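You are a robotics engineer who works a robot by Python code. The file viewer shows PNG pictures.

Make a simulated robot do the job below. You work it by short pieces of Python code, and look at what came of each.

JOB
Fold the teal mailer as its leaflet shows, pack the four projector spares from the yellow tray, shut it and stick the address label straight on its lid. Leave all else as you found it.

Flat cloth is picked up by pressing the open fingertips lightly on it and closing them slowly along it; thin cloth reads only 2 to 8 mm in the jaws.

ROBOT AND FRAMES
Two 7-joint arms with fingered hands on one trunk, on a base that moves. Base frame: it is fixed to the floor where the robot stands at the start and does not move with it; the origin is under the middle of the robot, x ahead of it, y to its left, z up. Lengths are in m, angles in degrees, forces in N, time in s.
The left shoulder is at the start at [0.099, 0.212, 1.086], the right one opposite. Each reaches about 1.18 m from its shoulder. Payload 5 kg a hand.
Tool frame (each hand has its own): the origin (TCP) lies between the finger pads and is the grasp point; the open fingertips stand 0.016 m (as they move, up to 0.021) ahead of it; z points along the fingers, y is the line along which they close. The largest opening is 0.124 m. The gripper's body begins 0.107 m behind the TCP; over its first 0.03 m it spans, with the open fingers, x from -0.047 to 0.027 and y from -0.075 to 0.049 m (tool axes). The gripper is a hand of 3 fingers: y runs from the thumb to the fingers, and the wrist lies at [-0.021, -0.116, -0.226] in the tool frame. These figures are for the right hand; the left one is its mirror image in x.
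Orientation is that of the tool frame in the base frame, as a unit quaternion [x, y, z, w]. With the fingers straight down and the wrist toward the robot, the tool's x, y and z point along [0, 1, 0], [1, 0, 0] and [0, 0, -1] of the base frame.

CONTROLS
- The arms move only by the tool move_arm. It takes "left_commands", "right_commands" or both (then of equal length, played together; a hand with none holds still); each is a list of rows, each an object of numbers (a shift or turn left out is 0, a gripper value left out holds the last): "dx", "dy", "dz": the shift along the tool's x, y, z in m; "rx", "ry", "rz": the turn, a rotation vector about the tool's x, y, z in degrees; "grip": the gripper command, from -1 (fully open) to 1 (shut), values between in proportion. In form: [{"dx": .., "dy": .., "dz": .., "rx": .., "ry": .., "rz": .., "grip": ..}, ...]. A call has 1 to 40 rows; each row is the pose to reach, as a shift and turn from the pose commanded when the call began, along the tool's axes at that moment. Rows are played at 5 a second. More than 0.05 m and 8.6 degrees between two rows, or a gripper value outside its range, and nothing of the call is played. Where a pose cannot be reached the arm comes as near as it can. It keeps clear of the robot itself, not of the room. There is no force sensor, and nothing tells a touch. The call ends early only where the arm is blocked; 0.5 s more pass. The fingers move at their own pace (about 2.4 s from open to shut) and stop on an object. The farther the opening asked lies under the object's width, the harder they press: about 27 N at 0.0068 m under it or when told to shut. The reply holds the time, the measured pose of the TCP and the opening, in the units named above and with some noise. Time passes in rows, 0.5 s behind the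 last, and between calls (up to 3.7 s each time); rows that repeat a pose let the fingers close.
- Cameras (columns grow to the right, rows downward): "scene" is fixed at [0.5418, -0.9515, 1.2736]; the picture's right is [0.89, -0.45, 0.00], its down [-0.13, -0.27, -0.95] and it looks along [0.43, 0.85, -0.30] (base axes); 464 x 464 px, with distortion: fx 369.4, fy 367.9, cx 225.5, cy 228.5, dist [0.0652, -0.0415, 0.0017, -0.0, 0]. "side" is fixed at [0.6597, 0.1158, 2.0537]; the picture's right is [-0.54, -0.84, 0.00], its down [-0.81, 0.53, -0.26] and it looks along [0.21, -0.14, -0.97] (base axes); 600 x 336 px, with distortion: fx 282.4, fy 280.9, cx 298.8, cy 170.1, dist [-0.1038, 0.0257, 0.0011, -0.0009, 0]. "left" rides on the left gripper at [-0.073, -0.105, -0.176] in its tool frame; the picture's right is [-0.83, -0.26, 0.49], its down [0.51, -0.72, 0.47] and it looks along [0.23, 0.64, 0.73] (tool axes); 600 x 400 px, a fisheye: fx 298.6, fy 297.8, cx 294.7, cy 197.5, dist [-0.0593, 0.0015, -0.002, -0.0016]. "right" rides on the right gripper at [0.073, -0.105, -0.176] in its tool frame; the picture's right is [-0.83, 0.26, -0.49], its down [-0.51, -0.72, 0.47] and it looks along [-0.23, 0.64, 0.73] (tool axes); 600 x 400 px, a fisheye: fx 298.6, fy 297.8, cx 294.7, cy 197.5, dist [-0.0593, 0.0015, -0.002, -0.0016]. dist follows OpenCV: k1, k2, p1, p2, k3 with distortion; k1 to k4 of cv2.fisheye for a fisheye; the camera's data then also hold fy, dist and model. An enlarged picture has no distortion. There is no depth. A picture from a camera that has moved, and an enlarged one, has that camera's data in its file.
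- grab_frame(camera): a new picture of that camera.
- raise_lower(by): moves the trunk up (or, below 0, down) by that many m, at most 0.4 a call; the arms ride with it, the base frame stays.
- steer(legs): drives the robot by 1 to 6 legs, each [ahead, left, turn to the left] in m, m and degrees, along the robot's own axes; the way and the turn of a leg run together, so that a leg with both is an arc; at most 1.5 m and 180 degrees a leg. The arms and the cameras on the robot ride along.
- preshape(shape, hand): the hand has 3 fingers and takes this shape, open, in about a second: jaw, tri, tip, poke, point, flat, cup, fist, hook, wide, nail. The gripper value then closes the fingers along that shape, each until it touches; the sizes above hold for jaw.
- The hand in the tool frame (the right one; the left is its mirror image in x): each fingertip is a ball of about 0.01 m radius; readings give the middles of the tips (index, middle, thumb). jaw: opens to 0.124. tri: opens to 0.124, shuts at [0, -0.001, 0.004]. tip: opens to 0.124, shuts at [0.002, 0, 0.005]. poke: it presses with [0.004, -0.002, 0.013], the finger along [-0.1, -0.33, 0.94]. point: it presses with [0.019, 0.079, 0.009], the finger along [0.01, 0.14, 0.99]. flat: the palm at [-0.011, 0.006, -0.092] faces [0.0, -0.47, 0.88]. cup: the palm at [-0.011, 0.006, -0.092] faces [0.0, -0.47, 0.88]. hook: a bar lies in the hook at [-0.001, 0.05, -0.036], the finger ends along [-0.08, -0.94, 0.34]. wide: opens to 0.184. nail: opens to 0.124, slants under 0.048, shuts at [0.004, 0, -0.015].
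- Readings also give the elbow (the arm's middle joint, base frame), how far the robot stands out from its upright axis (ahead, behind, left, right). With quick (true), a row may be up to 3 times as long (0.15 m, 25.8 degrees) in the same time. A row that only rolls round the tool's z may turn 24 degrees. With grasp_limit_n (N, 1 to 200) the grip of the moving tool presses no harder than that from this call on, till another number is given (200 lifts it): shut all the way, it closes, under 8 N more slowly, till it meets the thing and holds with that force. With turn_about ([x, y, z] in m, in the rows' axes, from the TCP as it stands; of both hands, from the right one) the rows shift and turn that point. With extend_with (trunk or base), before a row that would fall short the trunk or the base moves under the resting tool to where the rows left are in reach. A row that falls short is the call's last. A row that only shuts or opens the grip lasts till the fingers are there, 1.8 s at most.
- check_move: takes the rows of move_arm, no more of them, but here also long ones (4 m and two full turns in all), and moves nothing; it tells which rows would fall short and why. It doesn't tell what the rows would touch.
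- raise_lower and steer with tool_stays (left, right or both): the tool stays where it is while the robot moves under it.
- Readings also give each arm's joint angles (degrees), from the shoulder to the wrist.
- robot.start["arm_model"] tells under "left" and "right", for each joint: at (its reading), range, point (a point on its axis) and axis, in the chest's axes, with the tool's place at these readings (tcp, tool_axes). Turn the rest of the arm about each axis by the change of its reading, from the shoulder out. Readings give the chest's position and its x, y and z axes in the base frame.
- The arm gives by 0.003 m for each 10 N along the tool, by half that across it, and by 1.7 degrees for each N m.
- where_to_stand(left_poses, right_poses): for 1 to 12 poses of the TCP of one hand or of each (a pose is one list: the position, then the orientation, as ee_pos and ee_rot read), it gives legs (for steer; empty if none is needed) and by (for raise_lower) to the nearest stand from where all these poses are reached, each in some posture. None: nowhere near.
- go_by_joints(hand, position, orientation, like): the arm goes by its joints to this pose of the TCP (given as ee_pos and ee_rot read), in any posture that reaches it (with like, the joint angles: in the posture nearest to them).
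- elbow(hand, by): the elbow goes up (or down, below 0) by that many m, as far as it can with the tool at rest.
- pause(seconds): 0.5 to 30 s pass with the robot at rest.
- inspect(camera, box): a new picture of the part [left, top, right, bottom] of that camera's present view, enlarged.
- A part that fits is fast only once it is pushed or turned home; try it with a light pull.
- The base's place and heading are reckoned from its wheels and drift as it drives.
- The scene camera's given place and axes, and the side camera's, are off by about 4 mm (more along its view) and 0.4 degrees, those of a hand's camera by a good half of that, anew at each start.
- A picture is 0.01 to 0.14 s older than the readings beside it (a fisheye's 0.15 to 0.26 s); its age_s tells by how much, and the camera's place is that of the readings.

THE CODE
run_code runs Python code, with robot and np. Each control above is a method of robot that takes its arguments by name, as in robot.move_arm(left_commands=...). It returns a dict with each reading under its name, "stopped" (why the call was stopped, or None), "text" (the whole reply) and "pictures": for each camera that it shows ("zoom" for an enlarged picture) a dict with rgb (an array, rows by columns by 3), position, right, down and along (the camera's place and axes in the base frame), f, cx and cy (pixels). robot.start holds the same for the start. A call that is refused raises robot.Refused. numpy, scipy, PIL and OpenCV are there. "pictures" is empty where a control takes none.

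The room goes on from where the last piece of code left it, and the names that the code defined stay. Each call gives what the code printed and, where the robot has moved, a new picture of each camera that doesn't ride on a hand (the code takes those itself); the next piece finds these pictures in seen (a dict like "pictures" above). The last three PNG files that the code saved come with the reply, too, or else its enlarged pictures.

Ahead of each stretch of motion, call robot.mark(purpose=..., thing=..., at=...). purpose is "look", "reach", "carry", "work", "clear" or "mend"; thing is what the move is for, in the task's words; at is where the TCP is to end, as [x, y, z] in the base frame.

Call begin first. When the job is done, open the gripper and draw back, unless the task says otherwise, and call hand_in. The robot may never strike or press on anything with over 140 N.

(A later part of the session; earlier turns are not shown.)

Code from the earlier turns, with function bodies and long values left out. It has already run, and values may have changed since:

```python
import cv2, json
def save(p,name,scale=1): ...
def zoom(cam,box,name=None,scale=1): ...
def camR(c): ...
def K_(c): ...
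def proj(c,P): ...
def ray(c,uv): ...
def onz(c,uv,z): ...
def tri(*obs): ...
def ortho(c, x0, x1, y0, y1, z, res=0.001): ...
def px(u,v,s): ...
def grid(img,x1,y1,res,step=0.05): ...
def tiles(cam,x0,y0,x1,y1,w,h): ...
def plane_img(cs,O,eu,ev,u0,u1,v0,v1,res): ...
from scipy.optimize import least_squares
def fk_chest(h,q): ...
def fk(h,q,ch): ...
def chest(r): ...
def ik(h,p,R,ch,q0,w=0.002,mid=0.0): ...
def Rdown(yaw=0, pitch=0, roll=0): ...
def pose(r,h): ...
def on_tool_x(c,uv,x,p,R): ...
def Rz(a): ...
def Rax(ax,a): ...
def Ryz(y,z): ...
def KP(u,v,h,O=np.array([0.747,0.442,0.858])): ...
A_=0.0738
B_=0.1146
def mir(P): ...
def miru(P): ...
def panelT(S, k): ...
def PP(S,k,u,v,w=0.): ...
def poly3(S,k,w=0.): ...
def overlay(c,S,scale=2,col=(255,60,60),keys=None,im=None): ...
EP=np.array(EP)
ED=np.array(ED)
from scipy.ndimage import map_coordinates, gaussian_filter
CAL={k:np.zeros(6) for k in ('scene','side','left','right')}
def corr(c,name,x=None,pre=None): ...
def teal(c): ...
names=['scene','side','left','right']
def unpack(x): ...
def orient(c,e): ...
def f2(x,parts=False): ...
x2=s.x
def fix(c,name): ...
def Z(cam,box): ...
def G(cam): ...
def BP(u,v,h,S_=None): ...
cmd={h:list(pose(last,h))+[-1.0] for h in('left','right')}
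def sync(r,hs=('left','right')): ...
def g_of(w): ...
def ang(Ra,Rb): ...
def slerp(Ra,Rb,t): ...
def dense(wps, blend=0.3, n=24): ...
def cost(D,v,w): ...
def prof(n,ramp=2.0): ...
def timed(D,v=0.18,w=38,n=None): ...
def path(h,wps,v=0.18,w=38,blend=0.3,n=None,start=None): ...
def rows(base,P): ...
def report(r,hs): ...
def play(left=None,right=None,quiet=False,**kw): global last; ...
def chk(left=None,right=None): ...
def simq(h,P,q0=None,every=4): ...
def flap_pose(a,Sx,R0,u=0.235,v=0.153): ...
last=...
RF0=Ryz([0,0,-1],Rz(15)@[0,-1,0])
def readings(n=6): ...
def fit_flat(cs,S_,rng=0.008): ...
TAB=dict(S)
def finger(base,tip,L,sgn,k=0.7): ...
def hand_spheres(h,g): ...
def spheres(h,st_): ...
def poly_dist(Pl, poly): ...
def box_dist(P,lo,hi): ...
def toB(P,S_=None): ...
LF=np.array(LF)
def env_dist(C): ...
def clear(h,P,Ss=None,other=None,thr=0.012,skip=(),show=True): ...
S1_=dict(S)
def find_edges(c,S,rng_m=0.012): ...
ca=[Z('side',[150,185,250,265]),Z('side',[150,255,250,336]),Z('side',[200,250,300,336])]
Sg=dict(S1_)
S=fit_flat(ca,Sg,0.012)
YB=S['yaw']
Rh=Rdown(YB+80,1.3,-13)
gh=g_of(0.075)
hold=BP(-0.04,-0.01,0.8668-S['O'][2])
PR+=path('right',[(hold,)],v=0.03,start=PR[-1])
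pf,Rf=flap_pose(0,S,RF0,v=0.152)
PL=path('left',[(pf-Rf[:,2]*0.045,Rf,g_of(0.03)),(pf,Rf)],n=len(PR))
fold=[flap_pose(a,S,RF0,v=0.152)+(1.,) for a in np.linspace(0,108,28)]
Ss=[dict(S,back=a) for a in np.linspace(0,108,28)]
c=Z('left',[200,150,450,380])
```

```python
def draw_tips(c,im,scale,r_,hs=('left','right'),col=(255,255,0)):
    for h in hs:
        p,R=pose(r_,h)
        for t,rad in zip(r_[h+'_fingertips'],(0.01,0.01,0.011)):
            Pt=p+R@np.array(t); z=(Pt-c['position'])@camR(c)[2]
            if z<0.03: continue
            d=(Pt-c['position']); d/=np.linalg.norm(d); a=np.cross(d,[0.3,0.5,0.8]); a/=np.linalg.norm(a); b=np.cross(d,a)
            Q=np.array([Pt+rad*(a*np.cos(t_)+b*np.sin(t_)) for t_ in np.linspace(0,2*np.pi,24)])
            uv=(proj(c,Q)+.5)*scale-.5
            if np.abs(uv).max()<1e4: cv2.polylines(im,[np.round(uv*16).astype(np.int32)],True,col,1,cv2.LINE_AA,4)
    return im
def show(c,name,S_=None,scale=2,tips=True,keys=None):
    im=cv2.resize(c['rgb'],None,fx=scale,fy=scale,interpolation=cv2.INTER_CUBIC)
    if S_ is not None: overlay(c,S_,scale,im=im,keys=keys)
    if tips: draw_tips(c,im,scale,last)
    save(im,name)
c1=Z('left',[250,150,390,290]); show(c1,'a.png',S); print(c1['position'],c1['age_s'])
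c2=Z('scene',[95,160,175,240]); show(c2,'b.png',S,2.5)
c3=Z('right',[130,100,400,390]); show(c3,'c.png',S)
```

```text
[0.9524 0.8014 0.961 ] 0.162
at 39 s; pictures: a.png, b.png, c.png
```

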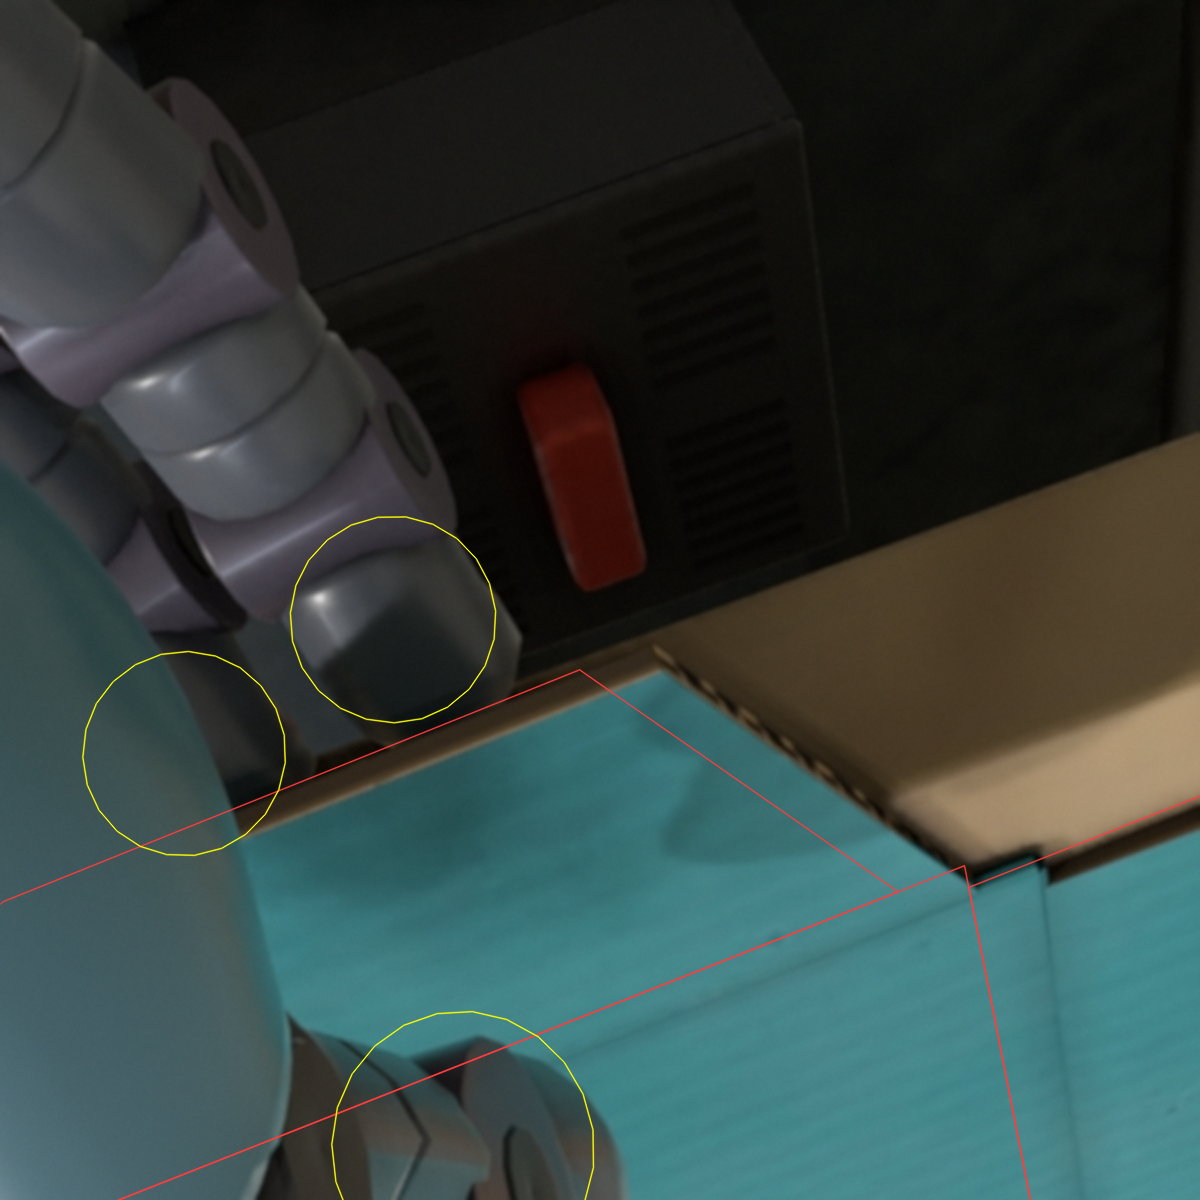

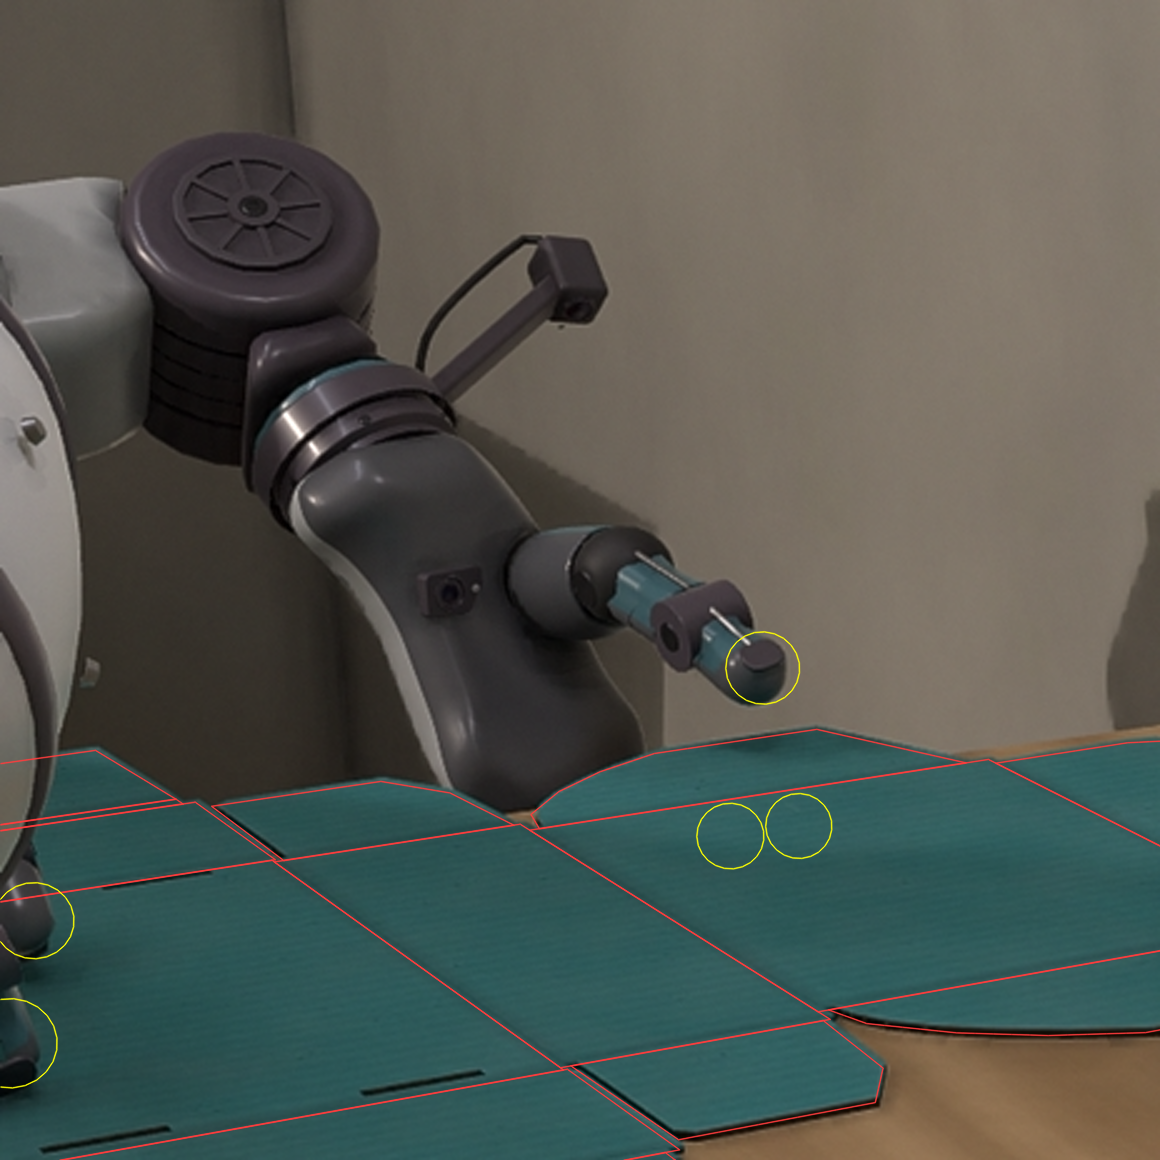

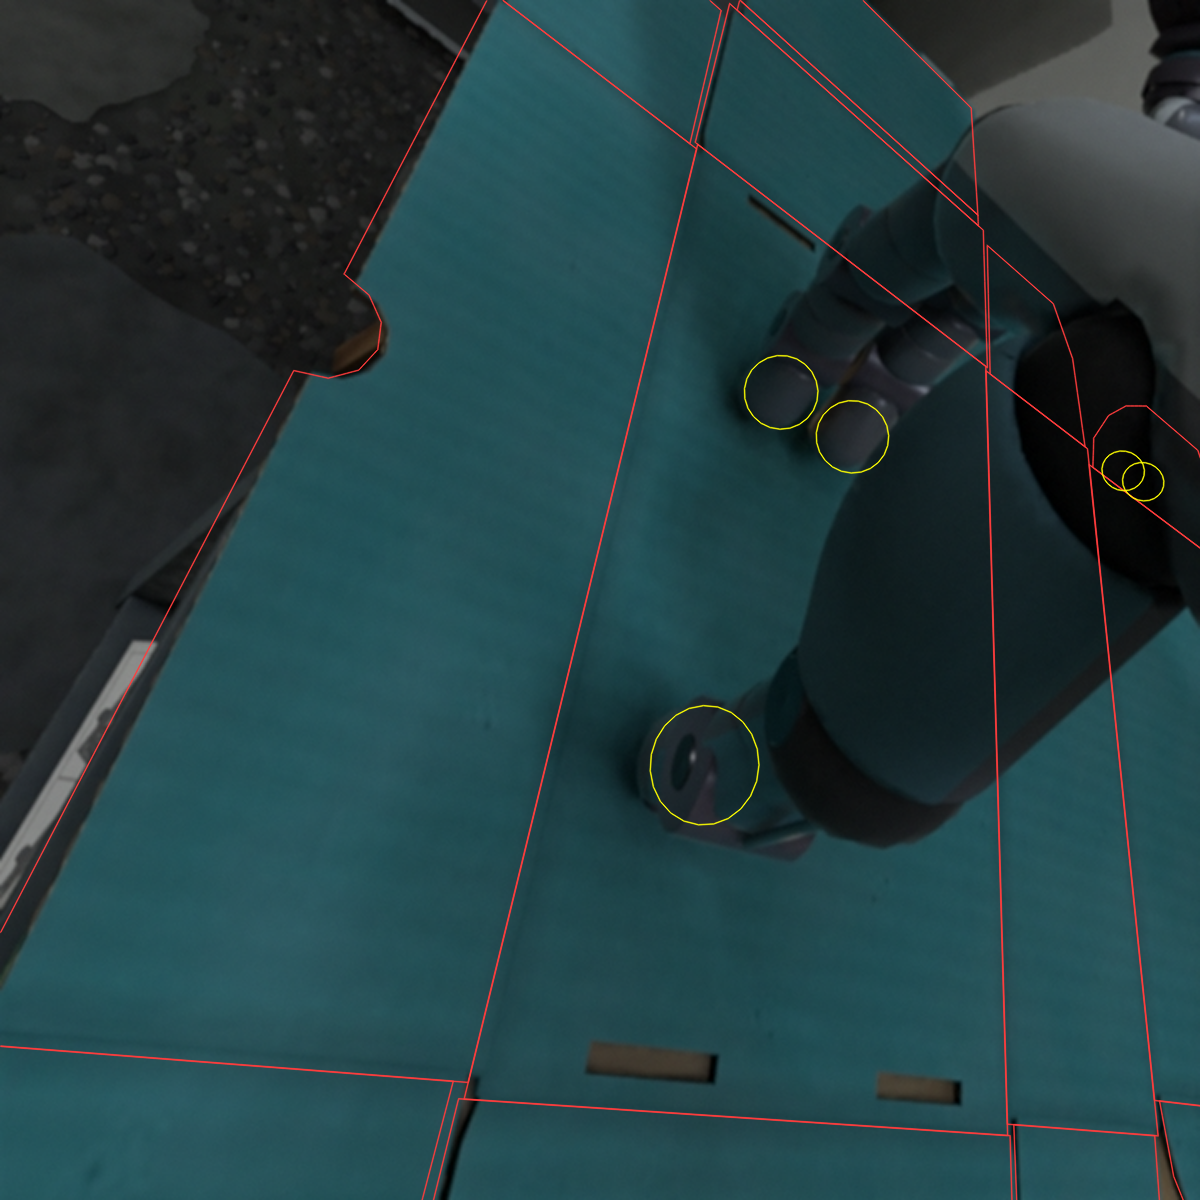

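```python
Lr=zoom('left',[200,150,450,380]); Rr_=zoom('right',[130,100,400,390]); Scr=zoom('scene',[80,195,200,265]); Sdr=[zoom('side',b) for b in ([150,185,250,265],[150,255,250,336],[200,215,300,290])]
c1r=zoom('left',[250,150,390,290]); c2r=zoom('scene',[95,160,175,240])
def tipP(r_,h,i): p,R=pose(r_,h); return p+R@np.array(r_[h+'_fingertips'][i])
Sq=dict(S); Sq['O']=S['O']+[0.004,0,0]
ob2=[('left',Lr),('right',Rr_),('scene',Scr)]+[('side',c) for c in Sdr]
E2=[orient(c,find_edges(fix(c,n),Sq if n in('left','right') else S,0.008)) for n,c in ob2]; print([len(e) for e in E2])
tip2=[('left',c1r,px(412,643,2),tipP(last,'left',0)),('right',Rr_,px(775,396,2),tipP(last,'right',0)),('right',Rr_,px(846,435,2),tipP(last,'right',1)),
      ('scene',c2r,px(757,673,2.5),tipP(last,'left',2)),('scene',c2r,px(21,922,2.5),tipP(last,'right',0))]
def f3(x,parts=False):
    r0=f2(x[:40]); Sa,sc,pre,cal=unpack(x); R,t=panelT({'O':[x[40],x[41],x[2]],'yaw':x[42]},'base'); P=sc*EP@R.T+t; res=[]
    off={'left':x[43:46],'right':x[46:49]}
    def cc_(c,n):
        cc=corr(c,n,cal[n],pre if n in('scene','side') else None)
        if n in off: cc['position']=cc['position']+off[n]
        return cc
    for (n,c),e in zip(ob2,E2):
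        cc=cc_(c,n); idx=[a[0] for a in e]
        d=((proj(cc,P[idx])-np.array([a[1] for a in e]))*np.array([a[2] for a in e])).sum(1)
        res.append(d/c['f']*np.linalg.norm(P[idx]-cc['position'],axis=1)/0.0008*0.6)
    for n,c,uv,Pt in tip2:
        cc=cc_(c,n); Pt=Pt+off.get(n,0); res.append((proj(cc,Pt)-uv)/c['f']*np.linalg.norm(Pt-cc['position'])/(0.0006 if n in off else 0.001))
    if parts: return res
    return np.concatenate([r0]+res+[x[43:49]/0.0008,[(x[2]-0.8528)/0.0005]])
s=least_squares(f3,np.r_[x2,S['O'][:2],S['yaw'],np.zeros(6)],loss='soft_l1',x_scale='jac'); x3=s.x
Sa,sc,pre,cal=unpack(x3); print(x3[:8],x3[40:])
for n in names: print(n,np.degrees(cal[n][:3]),cal[n][3:])
print([a.round(1) if len(a)==2 else round(float(np.std(a)),2) for a in f3(x3,True)],[round(float(np.std(a)),2) for a in f2(x3[:40],True)])
```

```text
[58, 19, 106, 72, 56, 23]
[ 0.7975  0.286   0.8533  3.6364  1.0061 -0.0024  0.0023 -0.1967] [ 0.7342  0.4342  6.8902 -0.0014 -0.0002 -0.001  -0.002  -0.0003 -0.0005]
scene [ 0.0184  0.0992 -0.1134] [ 0.0043  0.0033 -0.0083]
side [0.2026 0.2202 0.2167] [ 0.0033 -0.0003 -0.0025]
left [ 0.051  -0.3372  0.3704] [-0.0013  0.0013 -0.0003]
right [-0.1196 -0.0562 -0.055 ] [ 0.0006 -0.0018  0.0017]
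[0.33, 0.17, 0.17, 0.57, 0.25, 0.81, array([ 0.5, -2.2]), array([ 0.6, -0.6]), array([0.7, 1.8]), array([-0.7, -1.4]), array([-23.5,   7.7])] [0.11, 0.09, 0.13, 0.09, 0.12, 0.07, 0.16, 0.05, 0.19, 0.44, 0.42, 0.5, 0.51, 0.55]
at 39 s; pictures: 092_zoom.png, 093_zoom.png, 094_zoom.png
```

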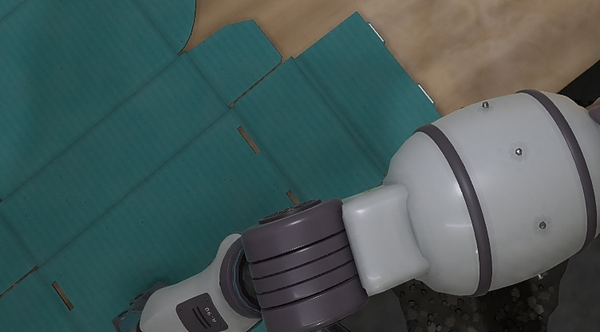

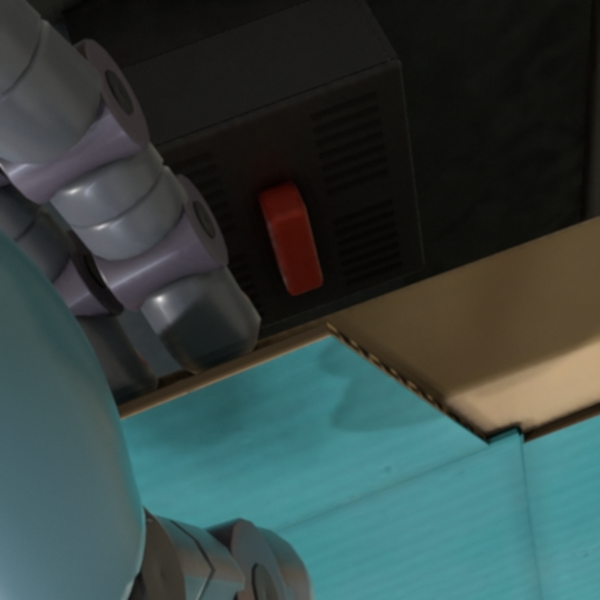

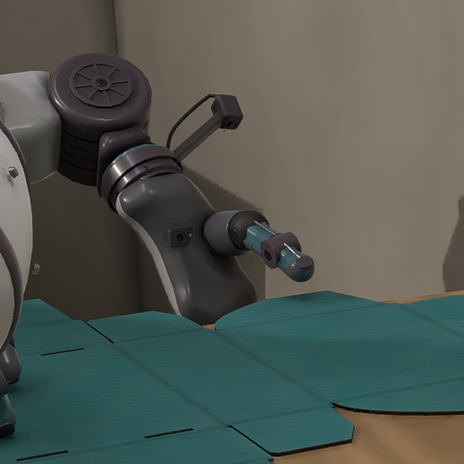

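```python
tip2[-1]=('scene',c2r,px(21,922,2.5),tipP(last,'right',1))
f4=lambda x: np.r_[f3(x),(x[4]-1)/0.002]
s=least_squares(f4,x3,loss='soft_l1',x_scale='jac'); x3=s.x
Sa,sc,pre,cal=unpack(x3); print(x3[:8],x3[40:])
for n in names: print(n,np.degrees(cal[n][:3]),cal[n][3:])
print([a.round(1) if len(a)==2 else round(float(np.std(a)),2) for a in f3(x3,True)])
for n in names: CAL[n]=cal[n].copy()
PRE=pre.copy()
S={'O':np.array([x3[40],x3[41],0.8528]),'yaw':x3[42]}; TAB={'O':np.array([x3[0],x3[1],0.8528]),'yaw':x3[3]}; YB=S['yaw']
LF+=[0.002,0.001,0]
print(toB(cmd['left'][0]),toB(pose(last,'left')[0]))
```

```text
[ 0.798   0.2858  0.8535  3.6171  1.0048 -0.0023  0.0026 -0.1974] [ 0.7348  0.4339  6.8705 -0.0016 -0.0003 -0.0001 -0.0011 -0.0002 -0.0005]
scene [ 0.017   0.1348 -0.1034] [ 0.0036  0.0033 -0.0069]
side [0.2083 0.2309 0.2351] [ 0.003  -0.0004 -0.0012]
left [ 0.0671 -0.3283  0.3769] [-0.0012  0.0009  0.0003]
right [-0.127  -0.0495 -0.0375] [ 0.0005 -0.0022  0.0022]
[0.35, 0.17, 0.17, 0.57, 0.25, 0.8, array([ 0.2, -1.3]), array([ 0.8, -0.1]), array([1. , 2.4]), array([-1.4, -1.3]), array([ 1.2, -0.4])]
[ 0.2321  0.1521 -0.001 ] [0.2336 0.1524 0.0007]
at 39 s; pictures: none, as the robot has not moved
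```

```python
def arc(h,c,ax,a0,a1,base=None,w=30,g=None,v=0.15):
    b=base or cmd[h]; D=[]
    for a in np.linspace(a0,a1,max(3,int(abs(a1-a0)/2)+2)):
        Q=Rax(ax,a); D.append((c+Q@(b[0]-c),Q@b[1],b[2] if g is None else g))
    return timed(D,v,w)
robot.mark(purpose='work',thing='teal mailer: back wall',at=[float(a) for a in flap_pose(108,S,RF0,v=0.152)[0]])
r=play(left=[(cmd['left'][0],cmd['left'][1],1.0)],grasp_limit_n=10)
base0=tuple(cmd['left']); cB=BP(A_,0,-0.001); axB=Rz(YB)@[0,-1,0]
r=play(left=arc('left',cB,axB,0,55,base0))
Sx=dict(S,back=55)
show(Z('scene',[70,120,210,260]),'a.png',Sx,2.5); show(Z('side',[130,200,290,336]),'b.png',Sx)
```

```text
t 40.4 rows 1
left pos [0.9487 0.6126 0.8533] err mm [ 1.7 -0.1  1.5] deg [-0.1 -0.1 -0.4] w 0.0 q [51.4, 41.9, -15.6, 68.8, 95.1, -76.5, 103.0] 
   tips [[-0.0082, 0.0095, 0.0047], [0.0155, 0.0091, 0.0039], [0.0004, -0.0098, 0.0024]]
t 43.2 rows 11
left pos [0.8819 0.6046 0.9818] err mm [ 1.9 -0.   0.4] deg [ 0.1 -0.1 -0.2] w 0.0025 q [30.2, 36.2, 8.1, 93.0, 102.0, -54.7, 61.9] 
   tips [[-0.008, 0.0091, 0.0039], [0.0152, 0.0095, 0.0053], [0.0004, -0.0098, 0.0024]]
at 43 s; pictures: scene, side, a.png, b.png
```

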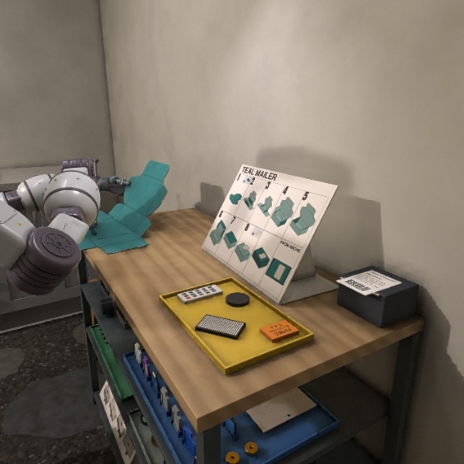

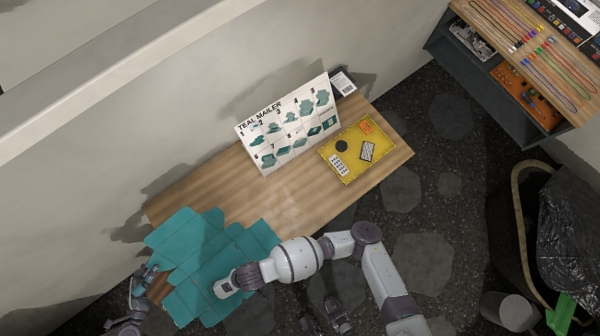

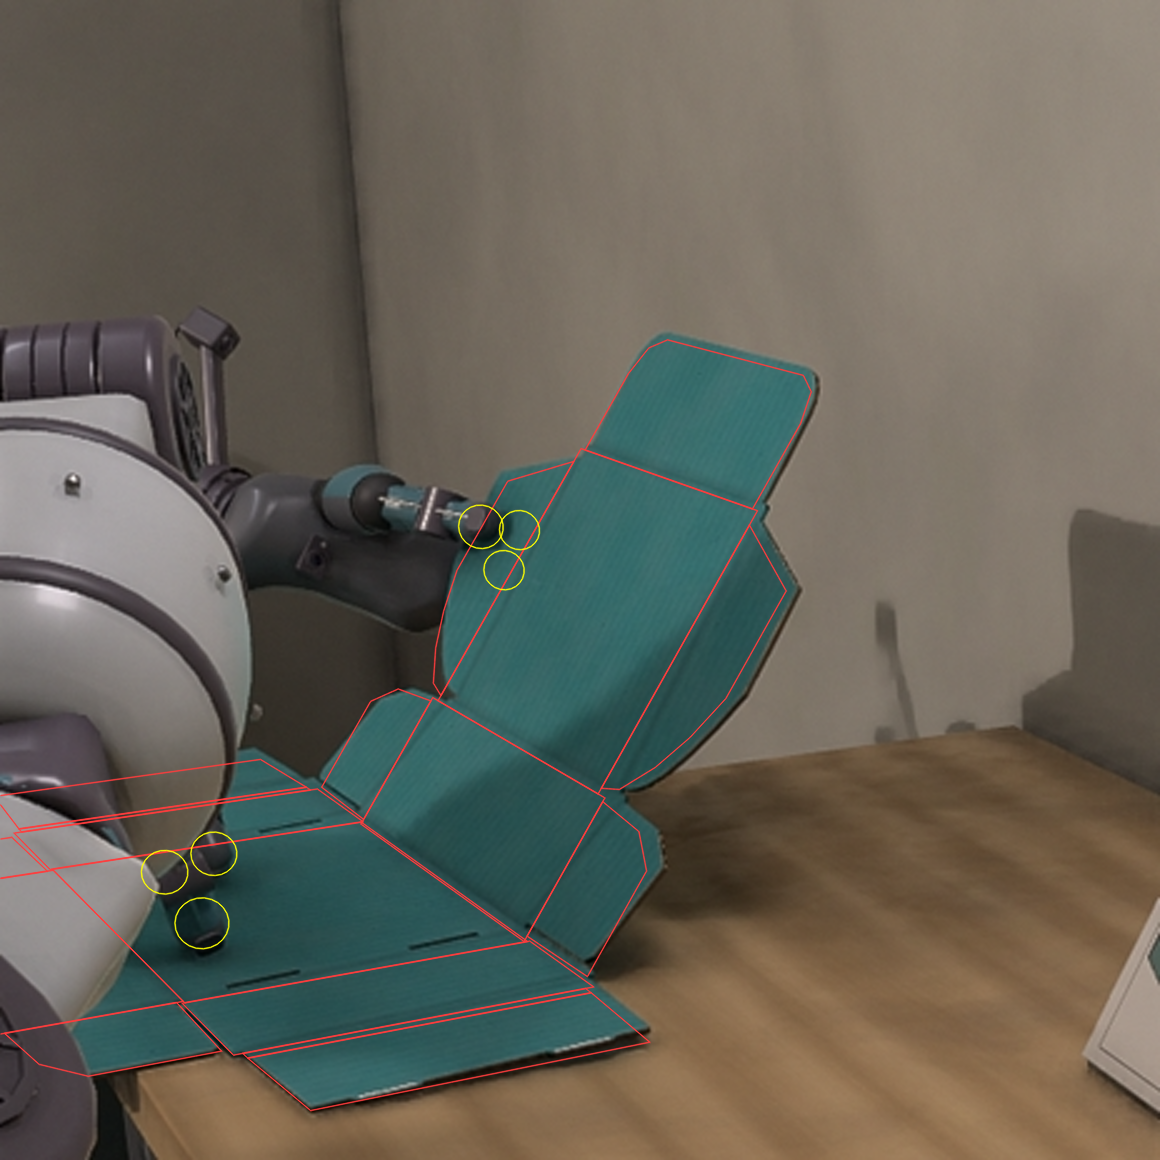

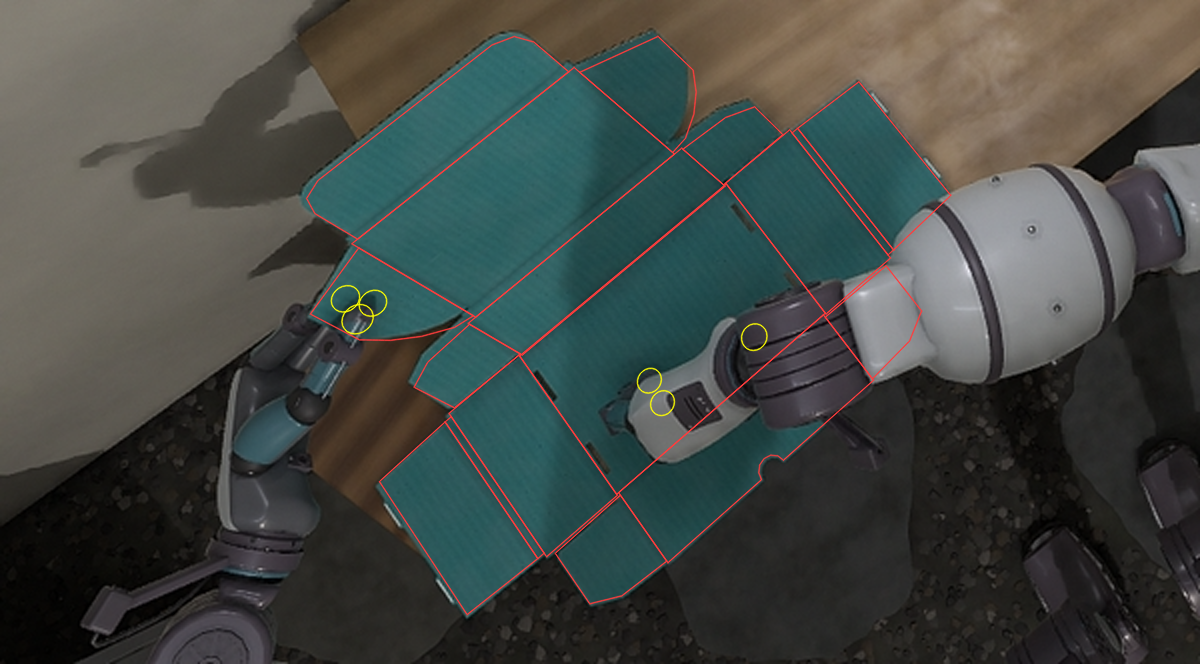

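```python
r=play(left=arc('left',cB,axB,55,108,base0))
Sx=dict(S,back=108)
show(Z('scene',[50,120,190,260]),'a.png',Sx,2.5); show(Z('side',[130,200,290,336]),'b.png',Sx); show(G('right'),'c.png',Sx)
```

```text
t 45.9 rows 11
left pos [0.7434 0.5872 1.0031] err mm [ 2.1 -0.7  0.8] deg [-0.3 -0.1  0.1] w 0.0008 q [23.9, 14.6, 27.8, 96.2, 122.8, -71.3, 1.1] 
   tips [[-0.0088, 0.0087, 0.0049], [0.0153, 0.0103, 0.0043], [0.0001, -0.01, 0.0025]]
at 46 s; pictures: scene, side, a.png, b.png, c.png
```

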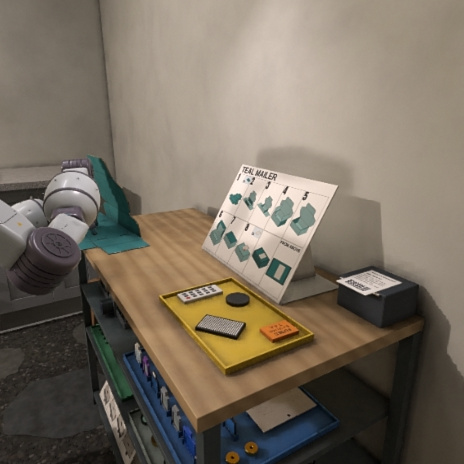

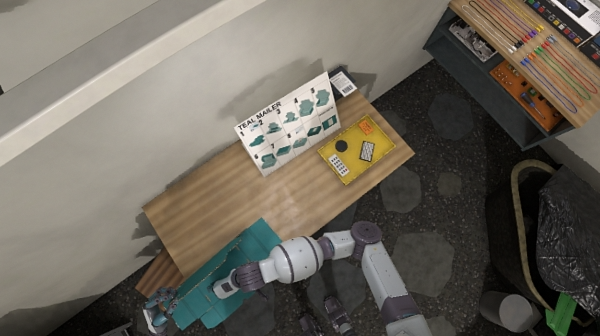

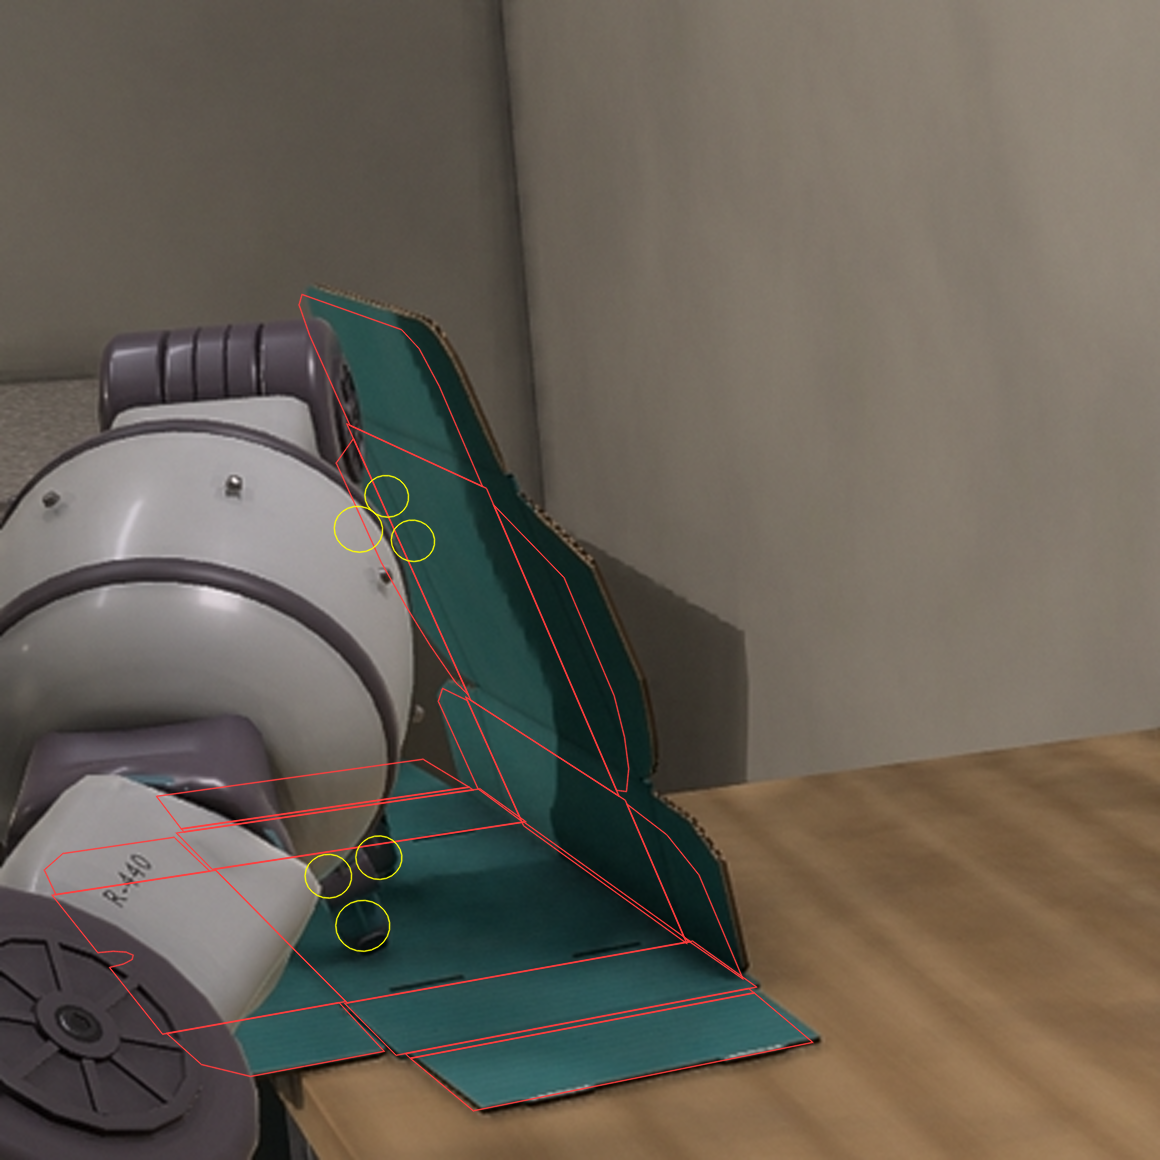

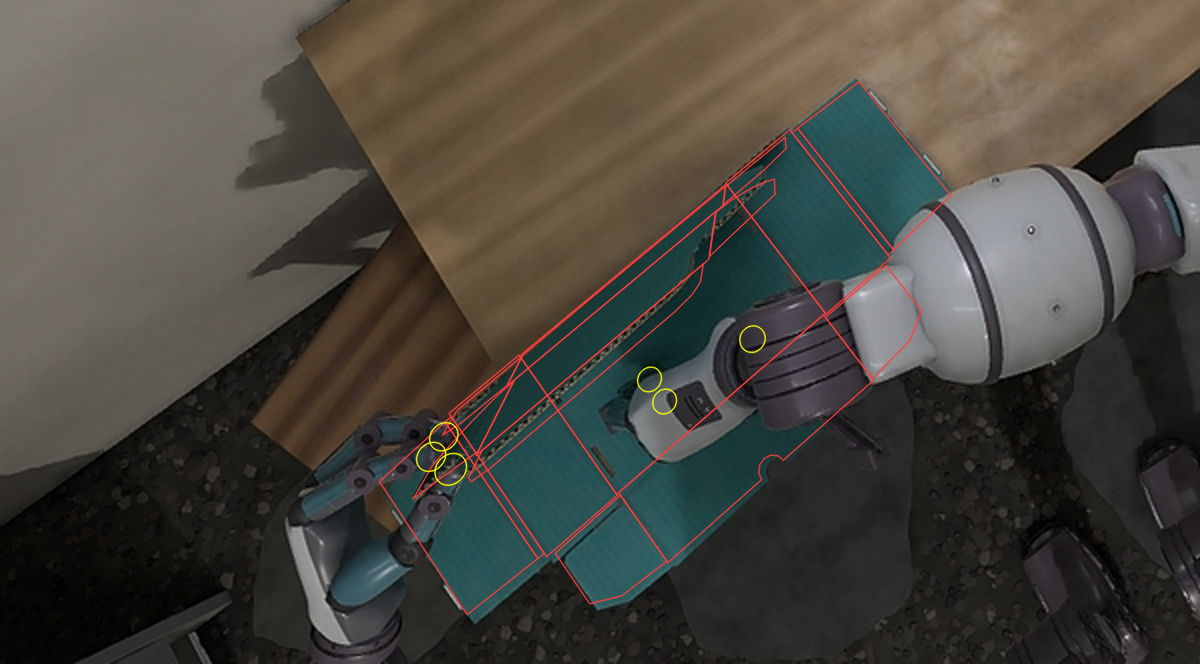

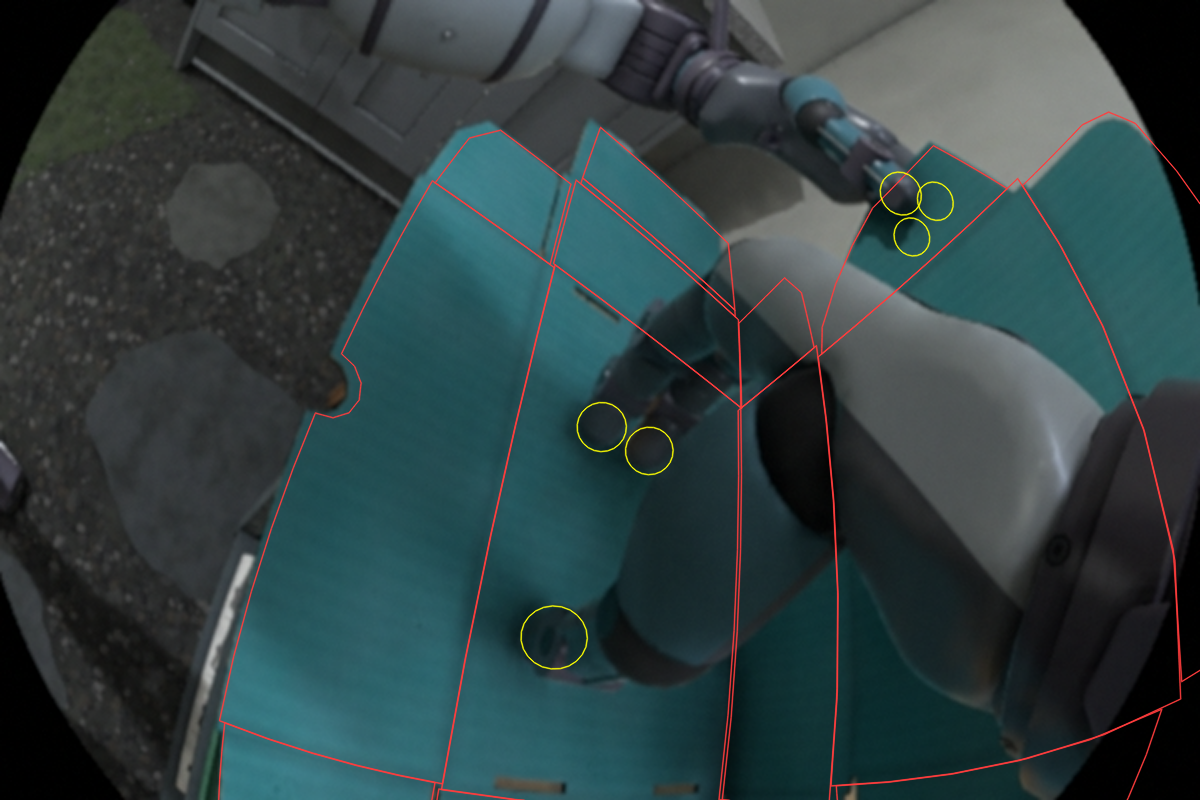

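```python
P=arc('left',cB,axB,108,88,base0,w=18)
P=[(p,R,1+(g_of(0.085)-1)*min(1,(i+1)/len(P))) for i,(p,R,g) in enumerate(P)]; P+=[P[-1]]*2
r=play(left=P)
Sx=dict(S,back=85)
cs1=Z('scene',[60,120,200,260]); cd1=Z('side',[130,200,290,336]); cl1=G('left')
show(cs1,'a.png',Sx,2.5); show(cd1,'b.png',Sx); show(cl1,'c.png',Sx)
```

```text
t 48.4 rows 10
left pos [0.7958 0.5923 1.0099] err mm [ 0.5 -2.1 -0.1] deg [ 0.  -0.1 -0.2] w 0.07 q [24.2, 22.2, 21.8, 97.7, 114.6, -60.8, 23.5] 
   tips [[-0.0093, 0.048, 0.0044], [0.016, 0.0466, 0.005], [-0.0002, -0.0466, 0.0036]]
at 49 s; pictures: scene, side, a.png, b.png, c.png
```

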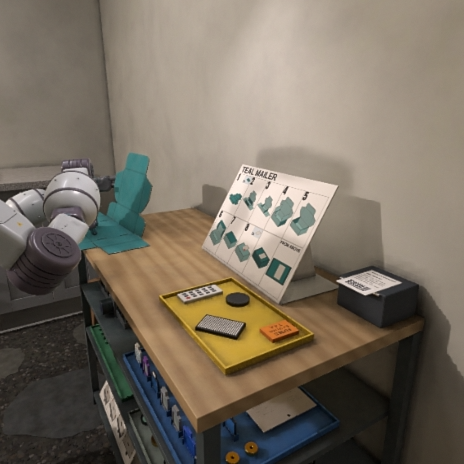

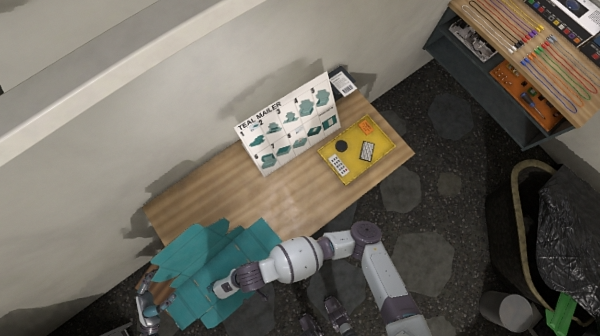

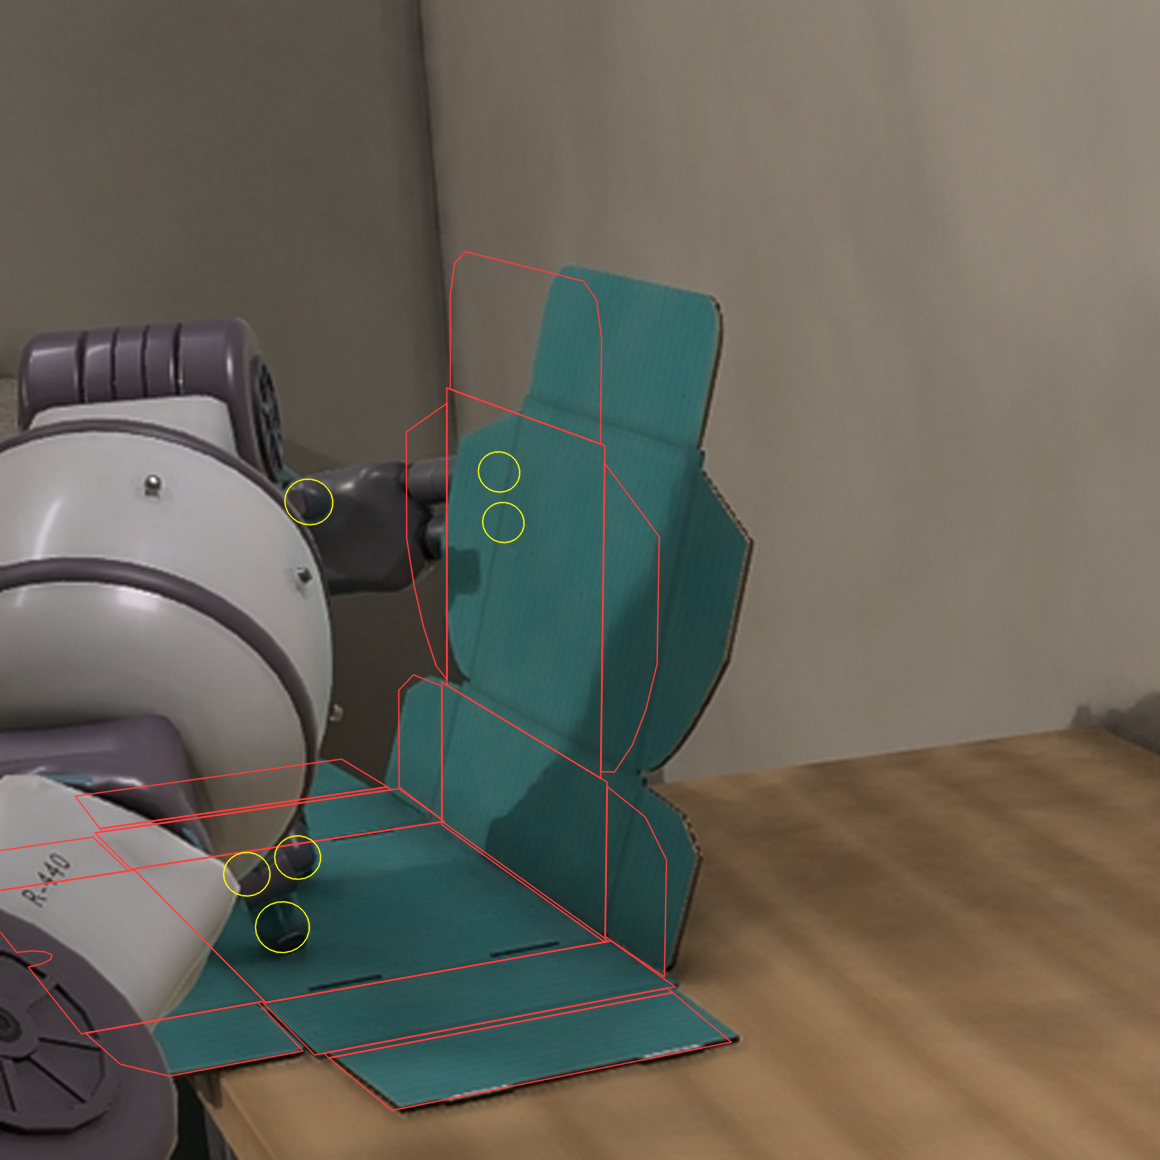

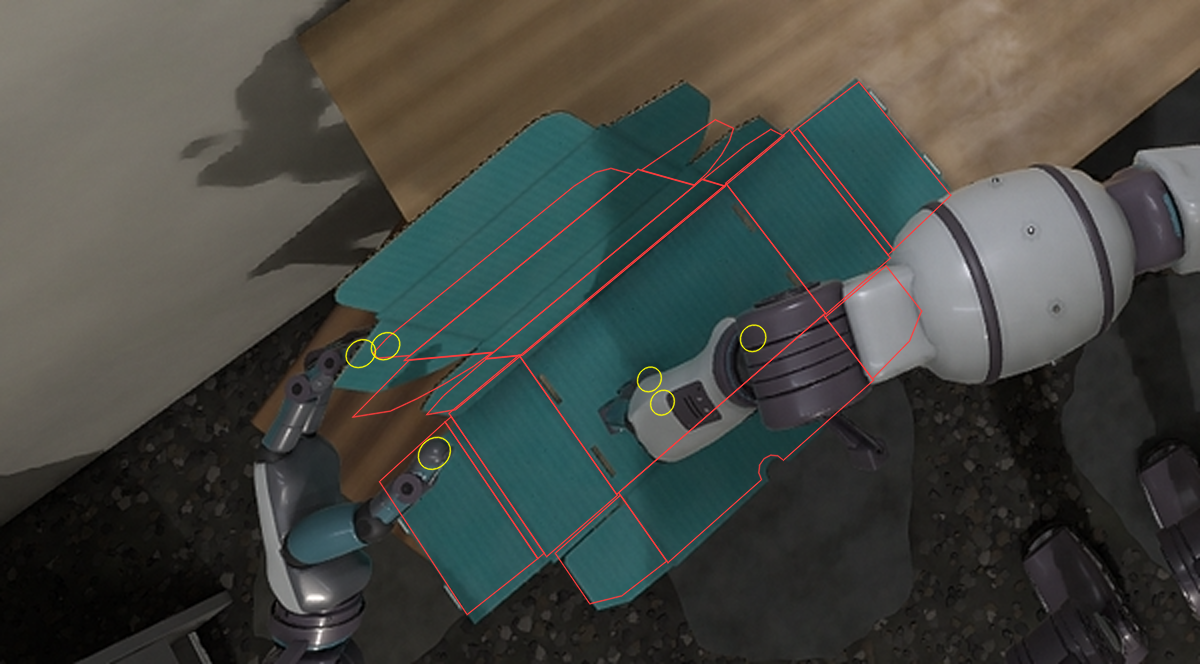

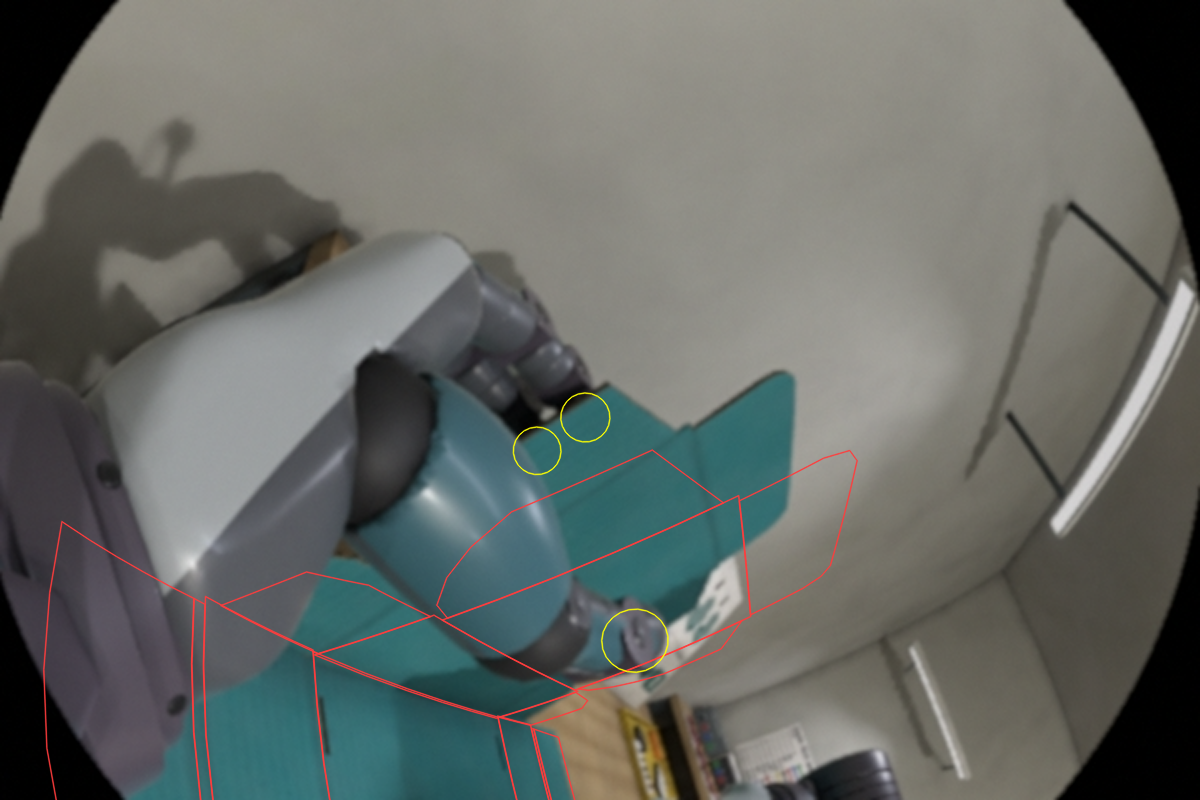

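```python
def fit_pts(S_,obs,free,verbose=True,prior=None):
    def mk(x):
        T=dict(S_); T['O']=np.array(S_['O'],float).copy()
        for k,v in zip(free,x):
            if k in 'xyz': T['O']['xyz'.index(k)]=v
            else: T[k]=v
        if 'pit' in T or 'rol' in T: T['tilt']=Rax([0,-1,0],T.get('pit',0.))@Rax([1,0,0],T.get('rol',0.))
        return T
    x0=np.array([S_['O']['xyz'.index(k)] if k in 'xyz' else S_.get(k,0.) for k in free],float)
    def f(x):
        T=mk(x); res=[]
        for c,sc_,uv,k,pt in obs:
            P_=PP(T,k,*pt); res.append((proj(c,P_)-px(*uv,sc_))/c['f']*np.linalg.norm(P_-c['position'])*1000)
        return np.concatenate(res+[(x-x0)*np.array([10 if k in 'xyz' else 0.01 for k in free])])
    s=least_squares(f,x0,loss='soft_l1',x_scale=[0.001 if k in 'xyz' else 1 for k in free]); T=mk(s.x)
    if verbose: print({k:round(float(v),4 if k in 'xyz' else 1) for k,v in zip(free,s.x)},'res mm',np.linalg.norm(s.fun[:2*len(obs)].reshape(-1,2),axis=1).round(1))
    return T
obs=[(cs1,2.5,(703,452),'lid',(0.2908,-0.1047)),(cs1,2.5,(524,397),'lid',(0.2908,0.1047)),(cs1,2.5,(749,541),'fR',(0.2618,-0.1675)),(cs1,2.5,(698,855),'eBR',(0.1283,-0.1816)),(cs1,2.5,(671,968),'eBR',(0.0774,-0.1816)),
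(cs1,2.5,(457,440),'fL',(0.2618,0.1675)),(cs1,2.5,(738,1037),'iR',(0.0678,-0.2654)),(cs1,2.5,(396,1107),'iR',(-0.0678,-0.2654)),
(cd1,2,(685,84),'fR',(0.2618,-0.1675)),(cd1,2,(335,385),'fL',(0.2618,0.1675)),(cd1,2,(858,79),'iR',(0.0678,-0.2654)),(cd1,2,(474,622),'iL',(-0.0678,0.2654)),(cd1,2,(598,610),'eFL',(-0.1283,0.1816)),
(cl1,2,(608,385),'fL',(0.2618,0.1675)),(cl1,2,(693,427),'lid',(0.2908,0.1047))]
Sx=fit_pts(dict(S,back=74),obs,['x','y','z','yaw','pit','back','lid','fL'])
cs1b=Z('scene',[95,140,175,255]); show(cs1b,'a.png',Sx,2.5)
```

```text
{'x': 0.7313, 'y': 0.4325, 'z': 0.8544, 'yaw': 8.2, 'pit': -0.3, 'back': 70.3, 'lid': 4.3, 'fL': 3.0} res mm [1.1 0.7 0.1 0.9 2.7 3.6 0.9 1.5 1.  1.7 1.9 0.9 1.6 2.8 1.5]
at 49 s; pictures: a.png
```

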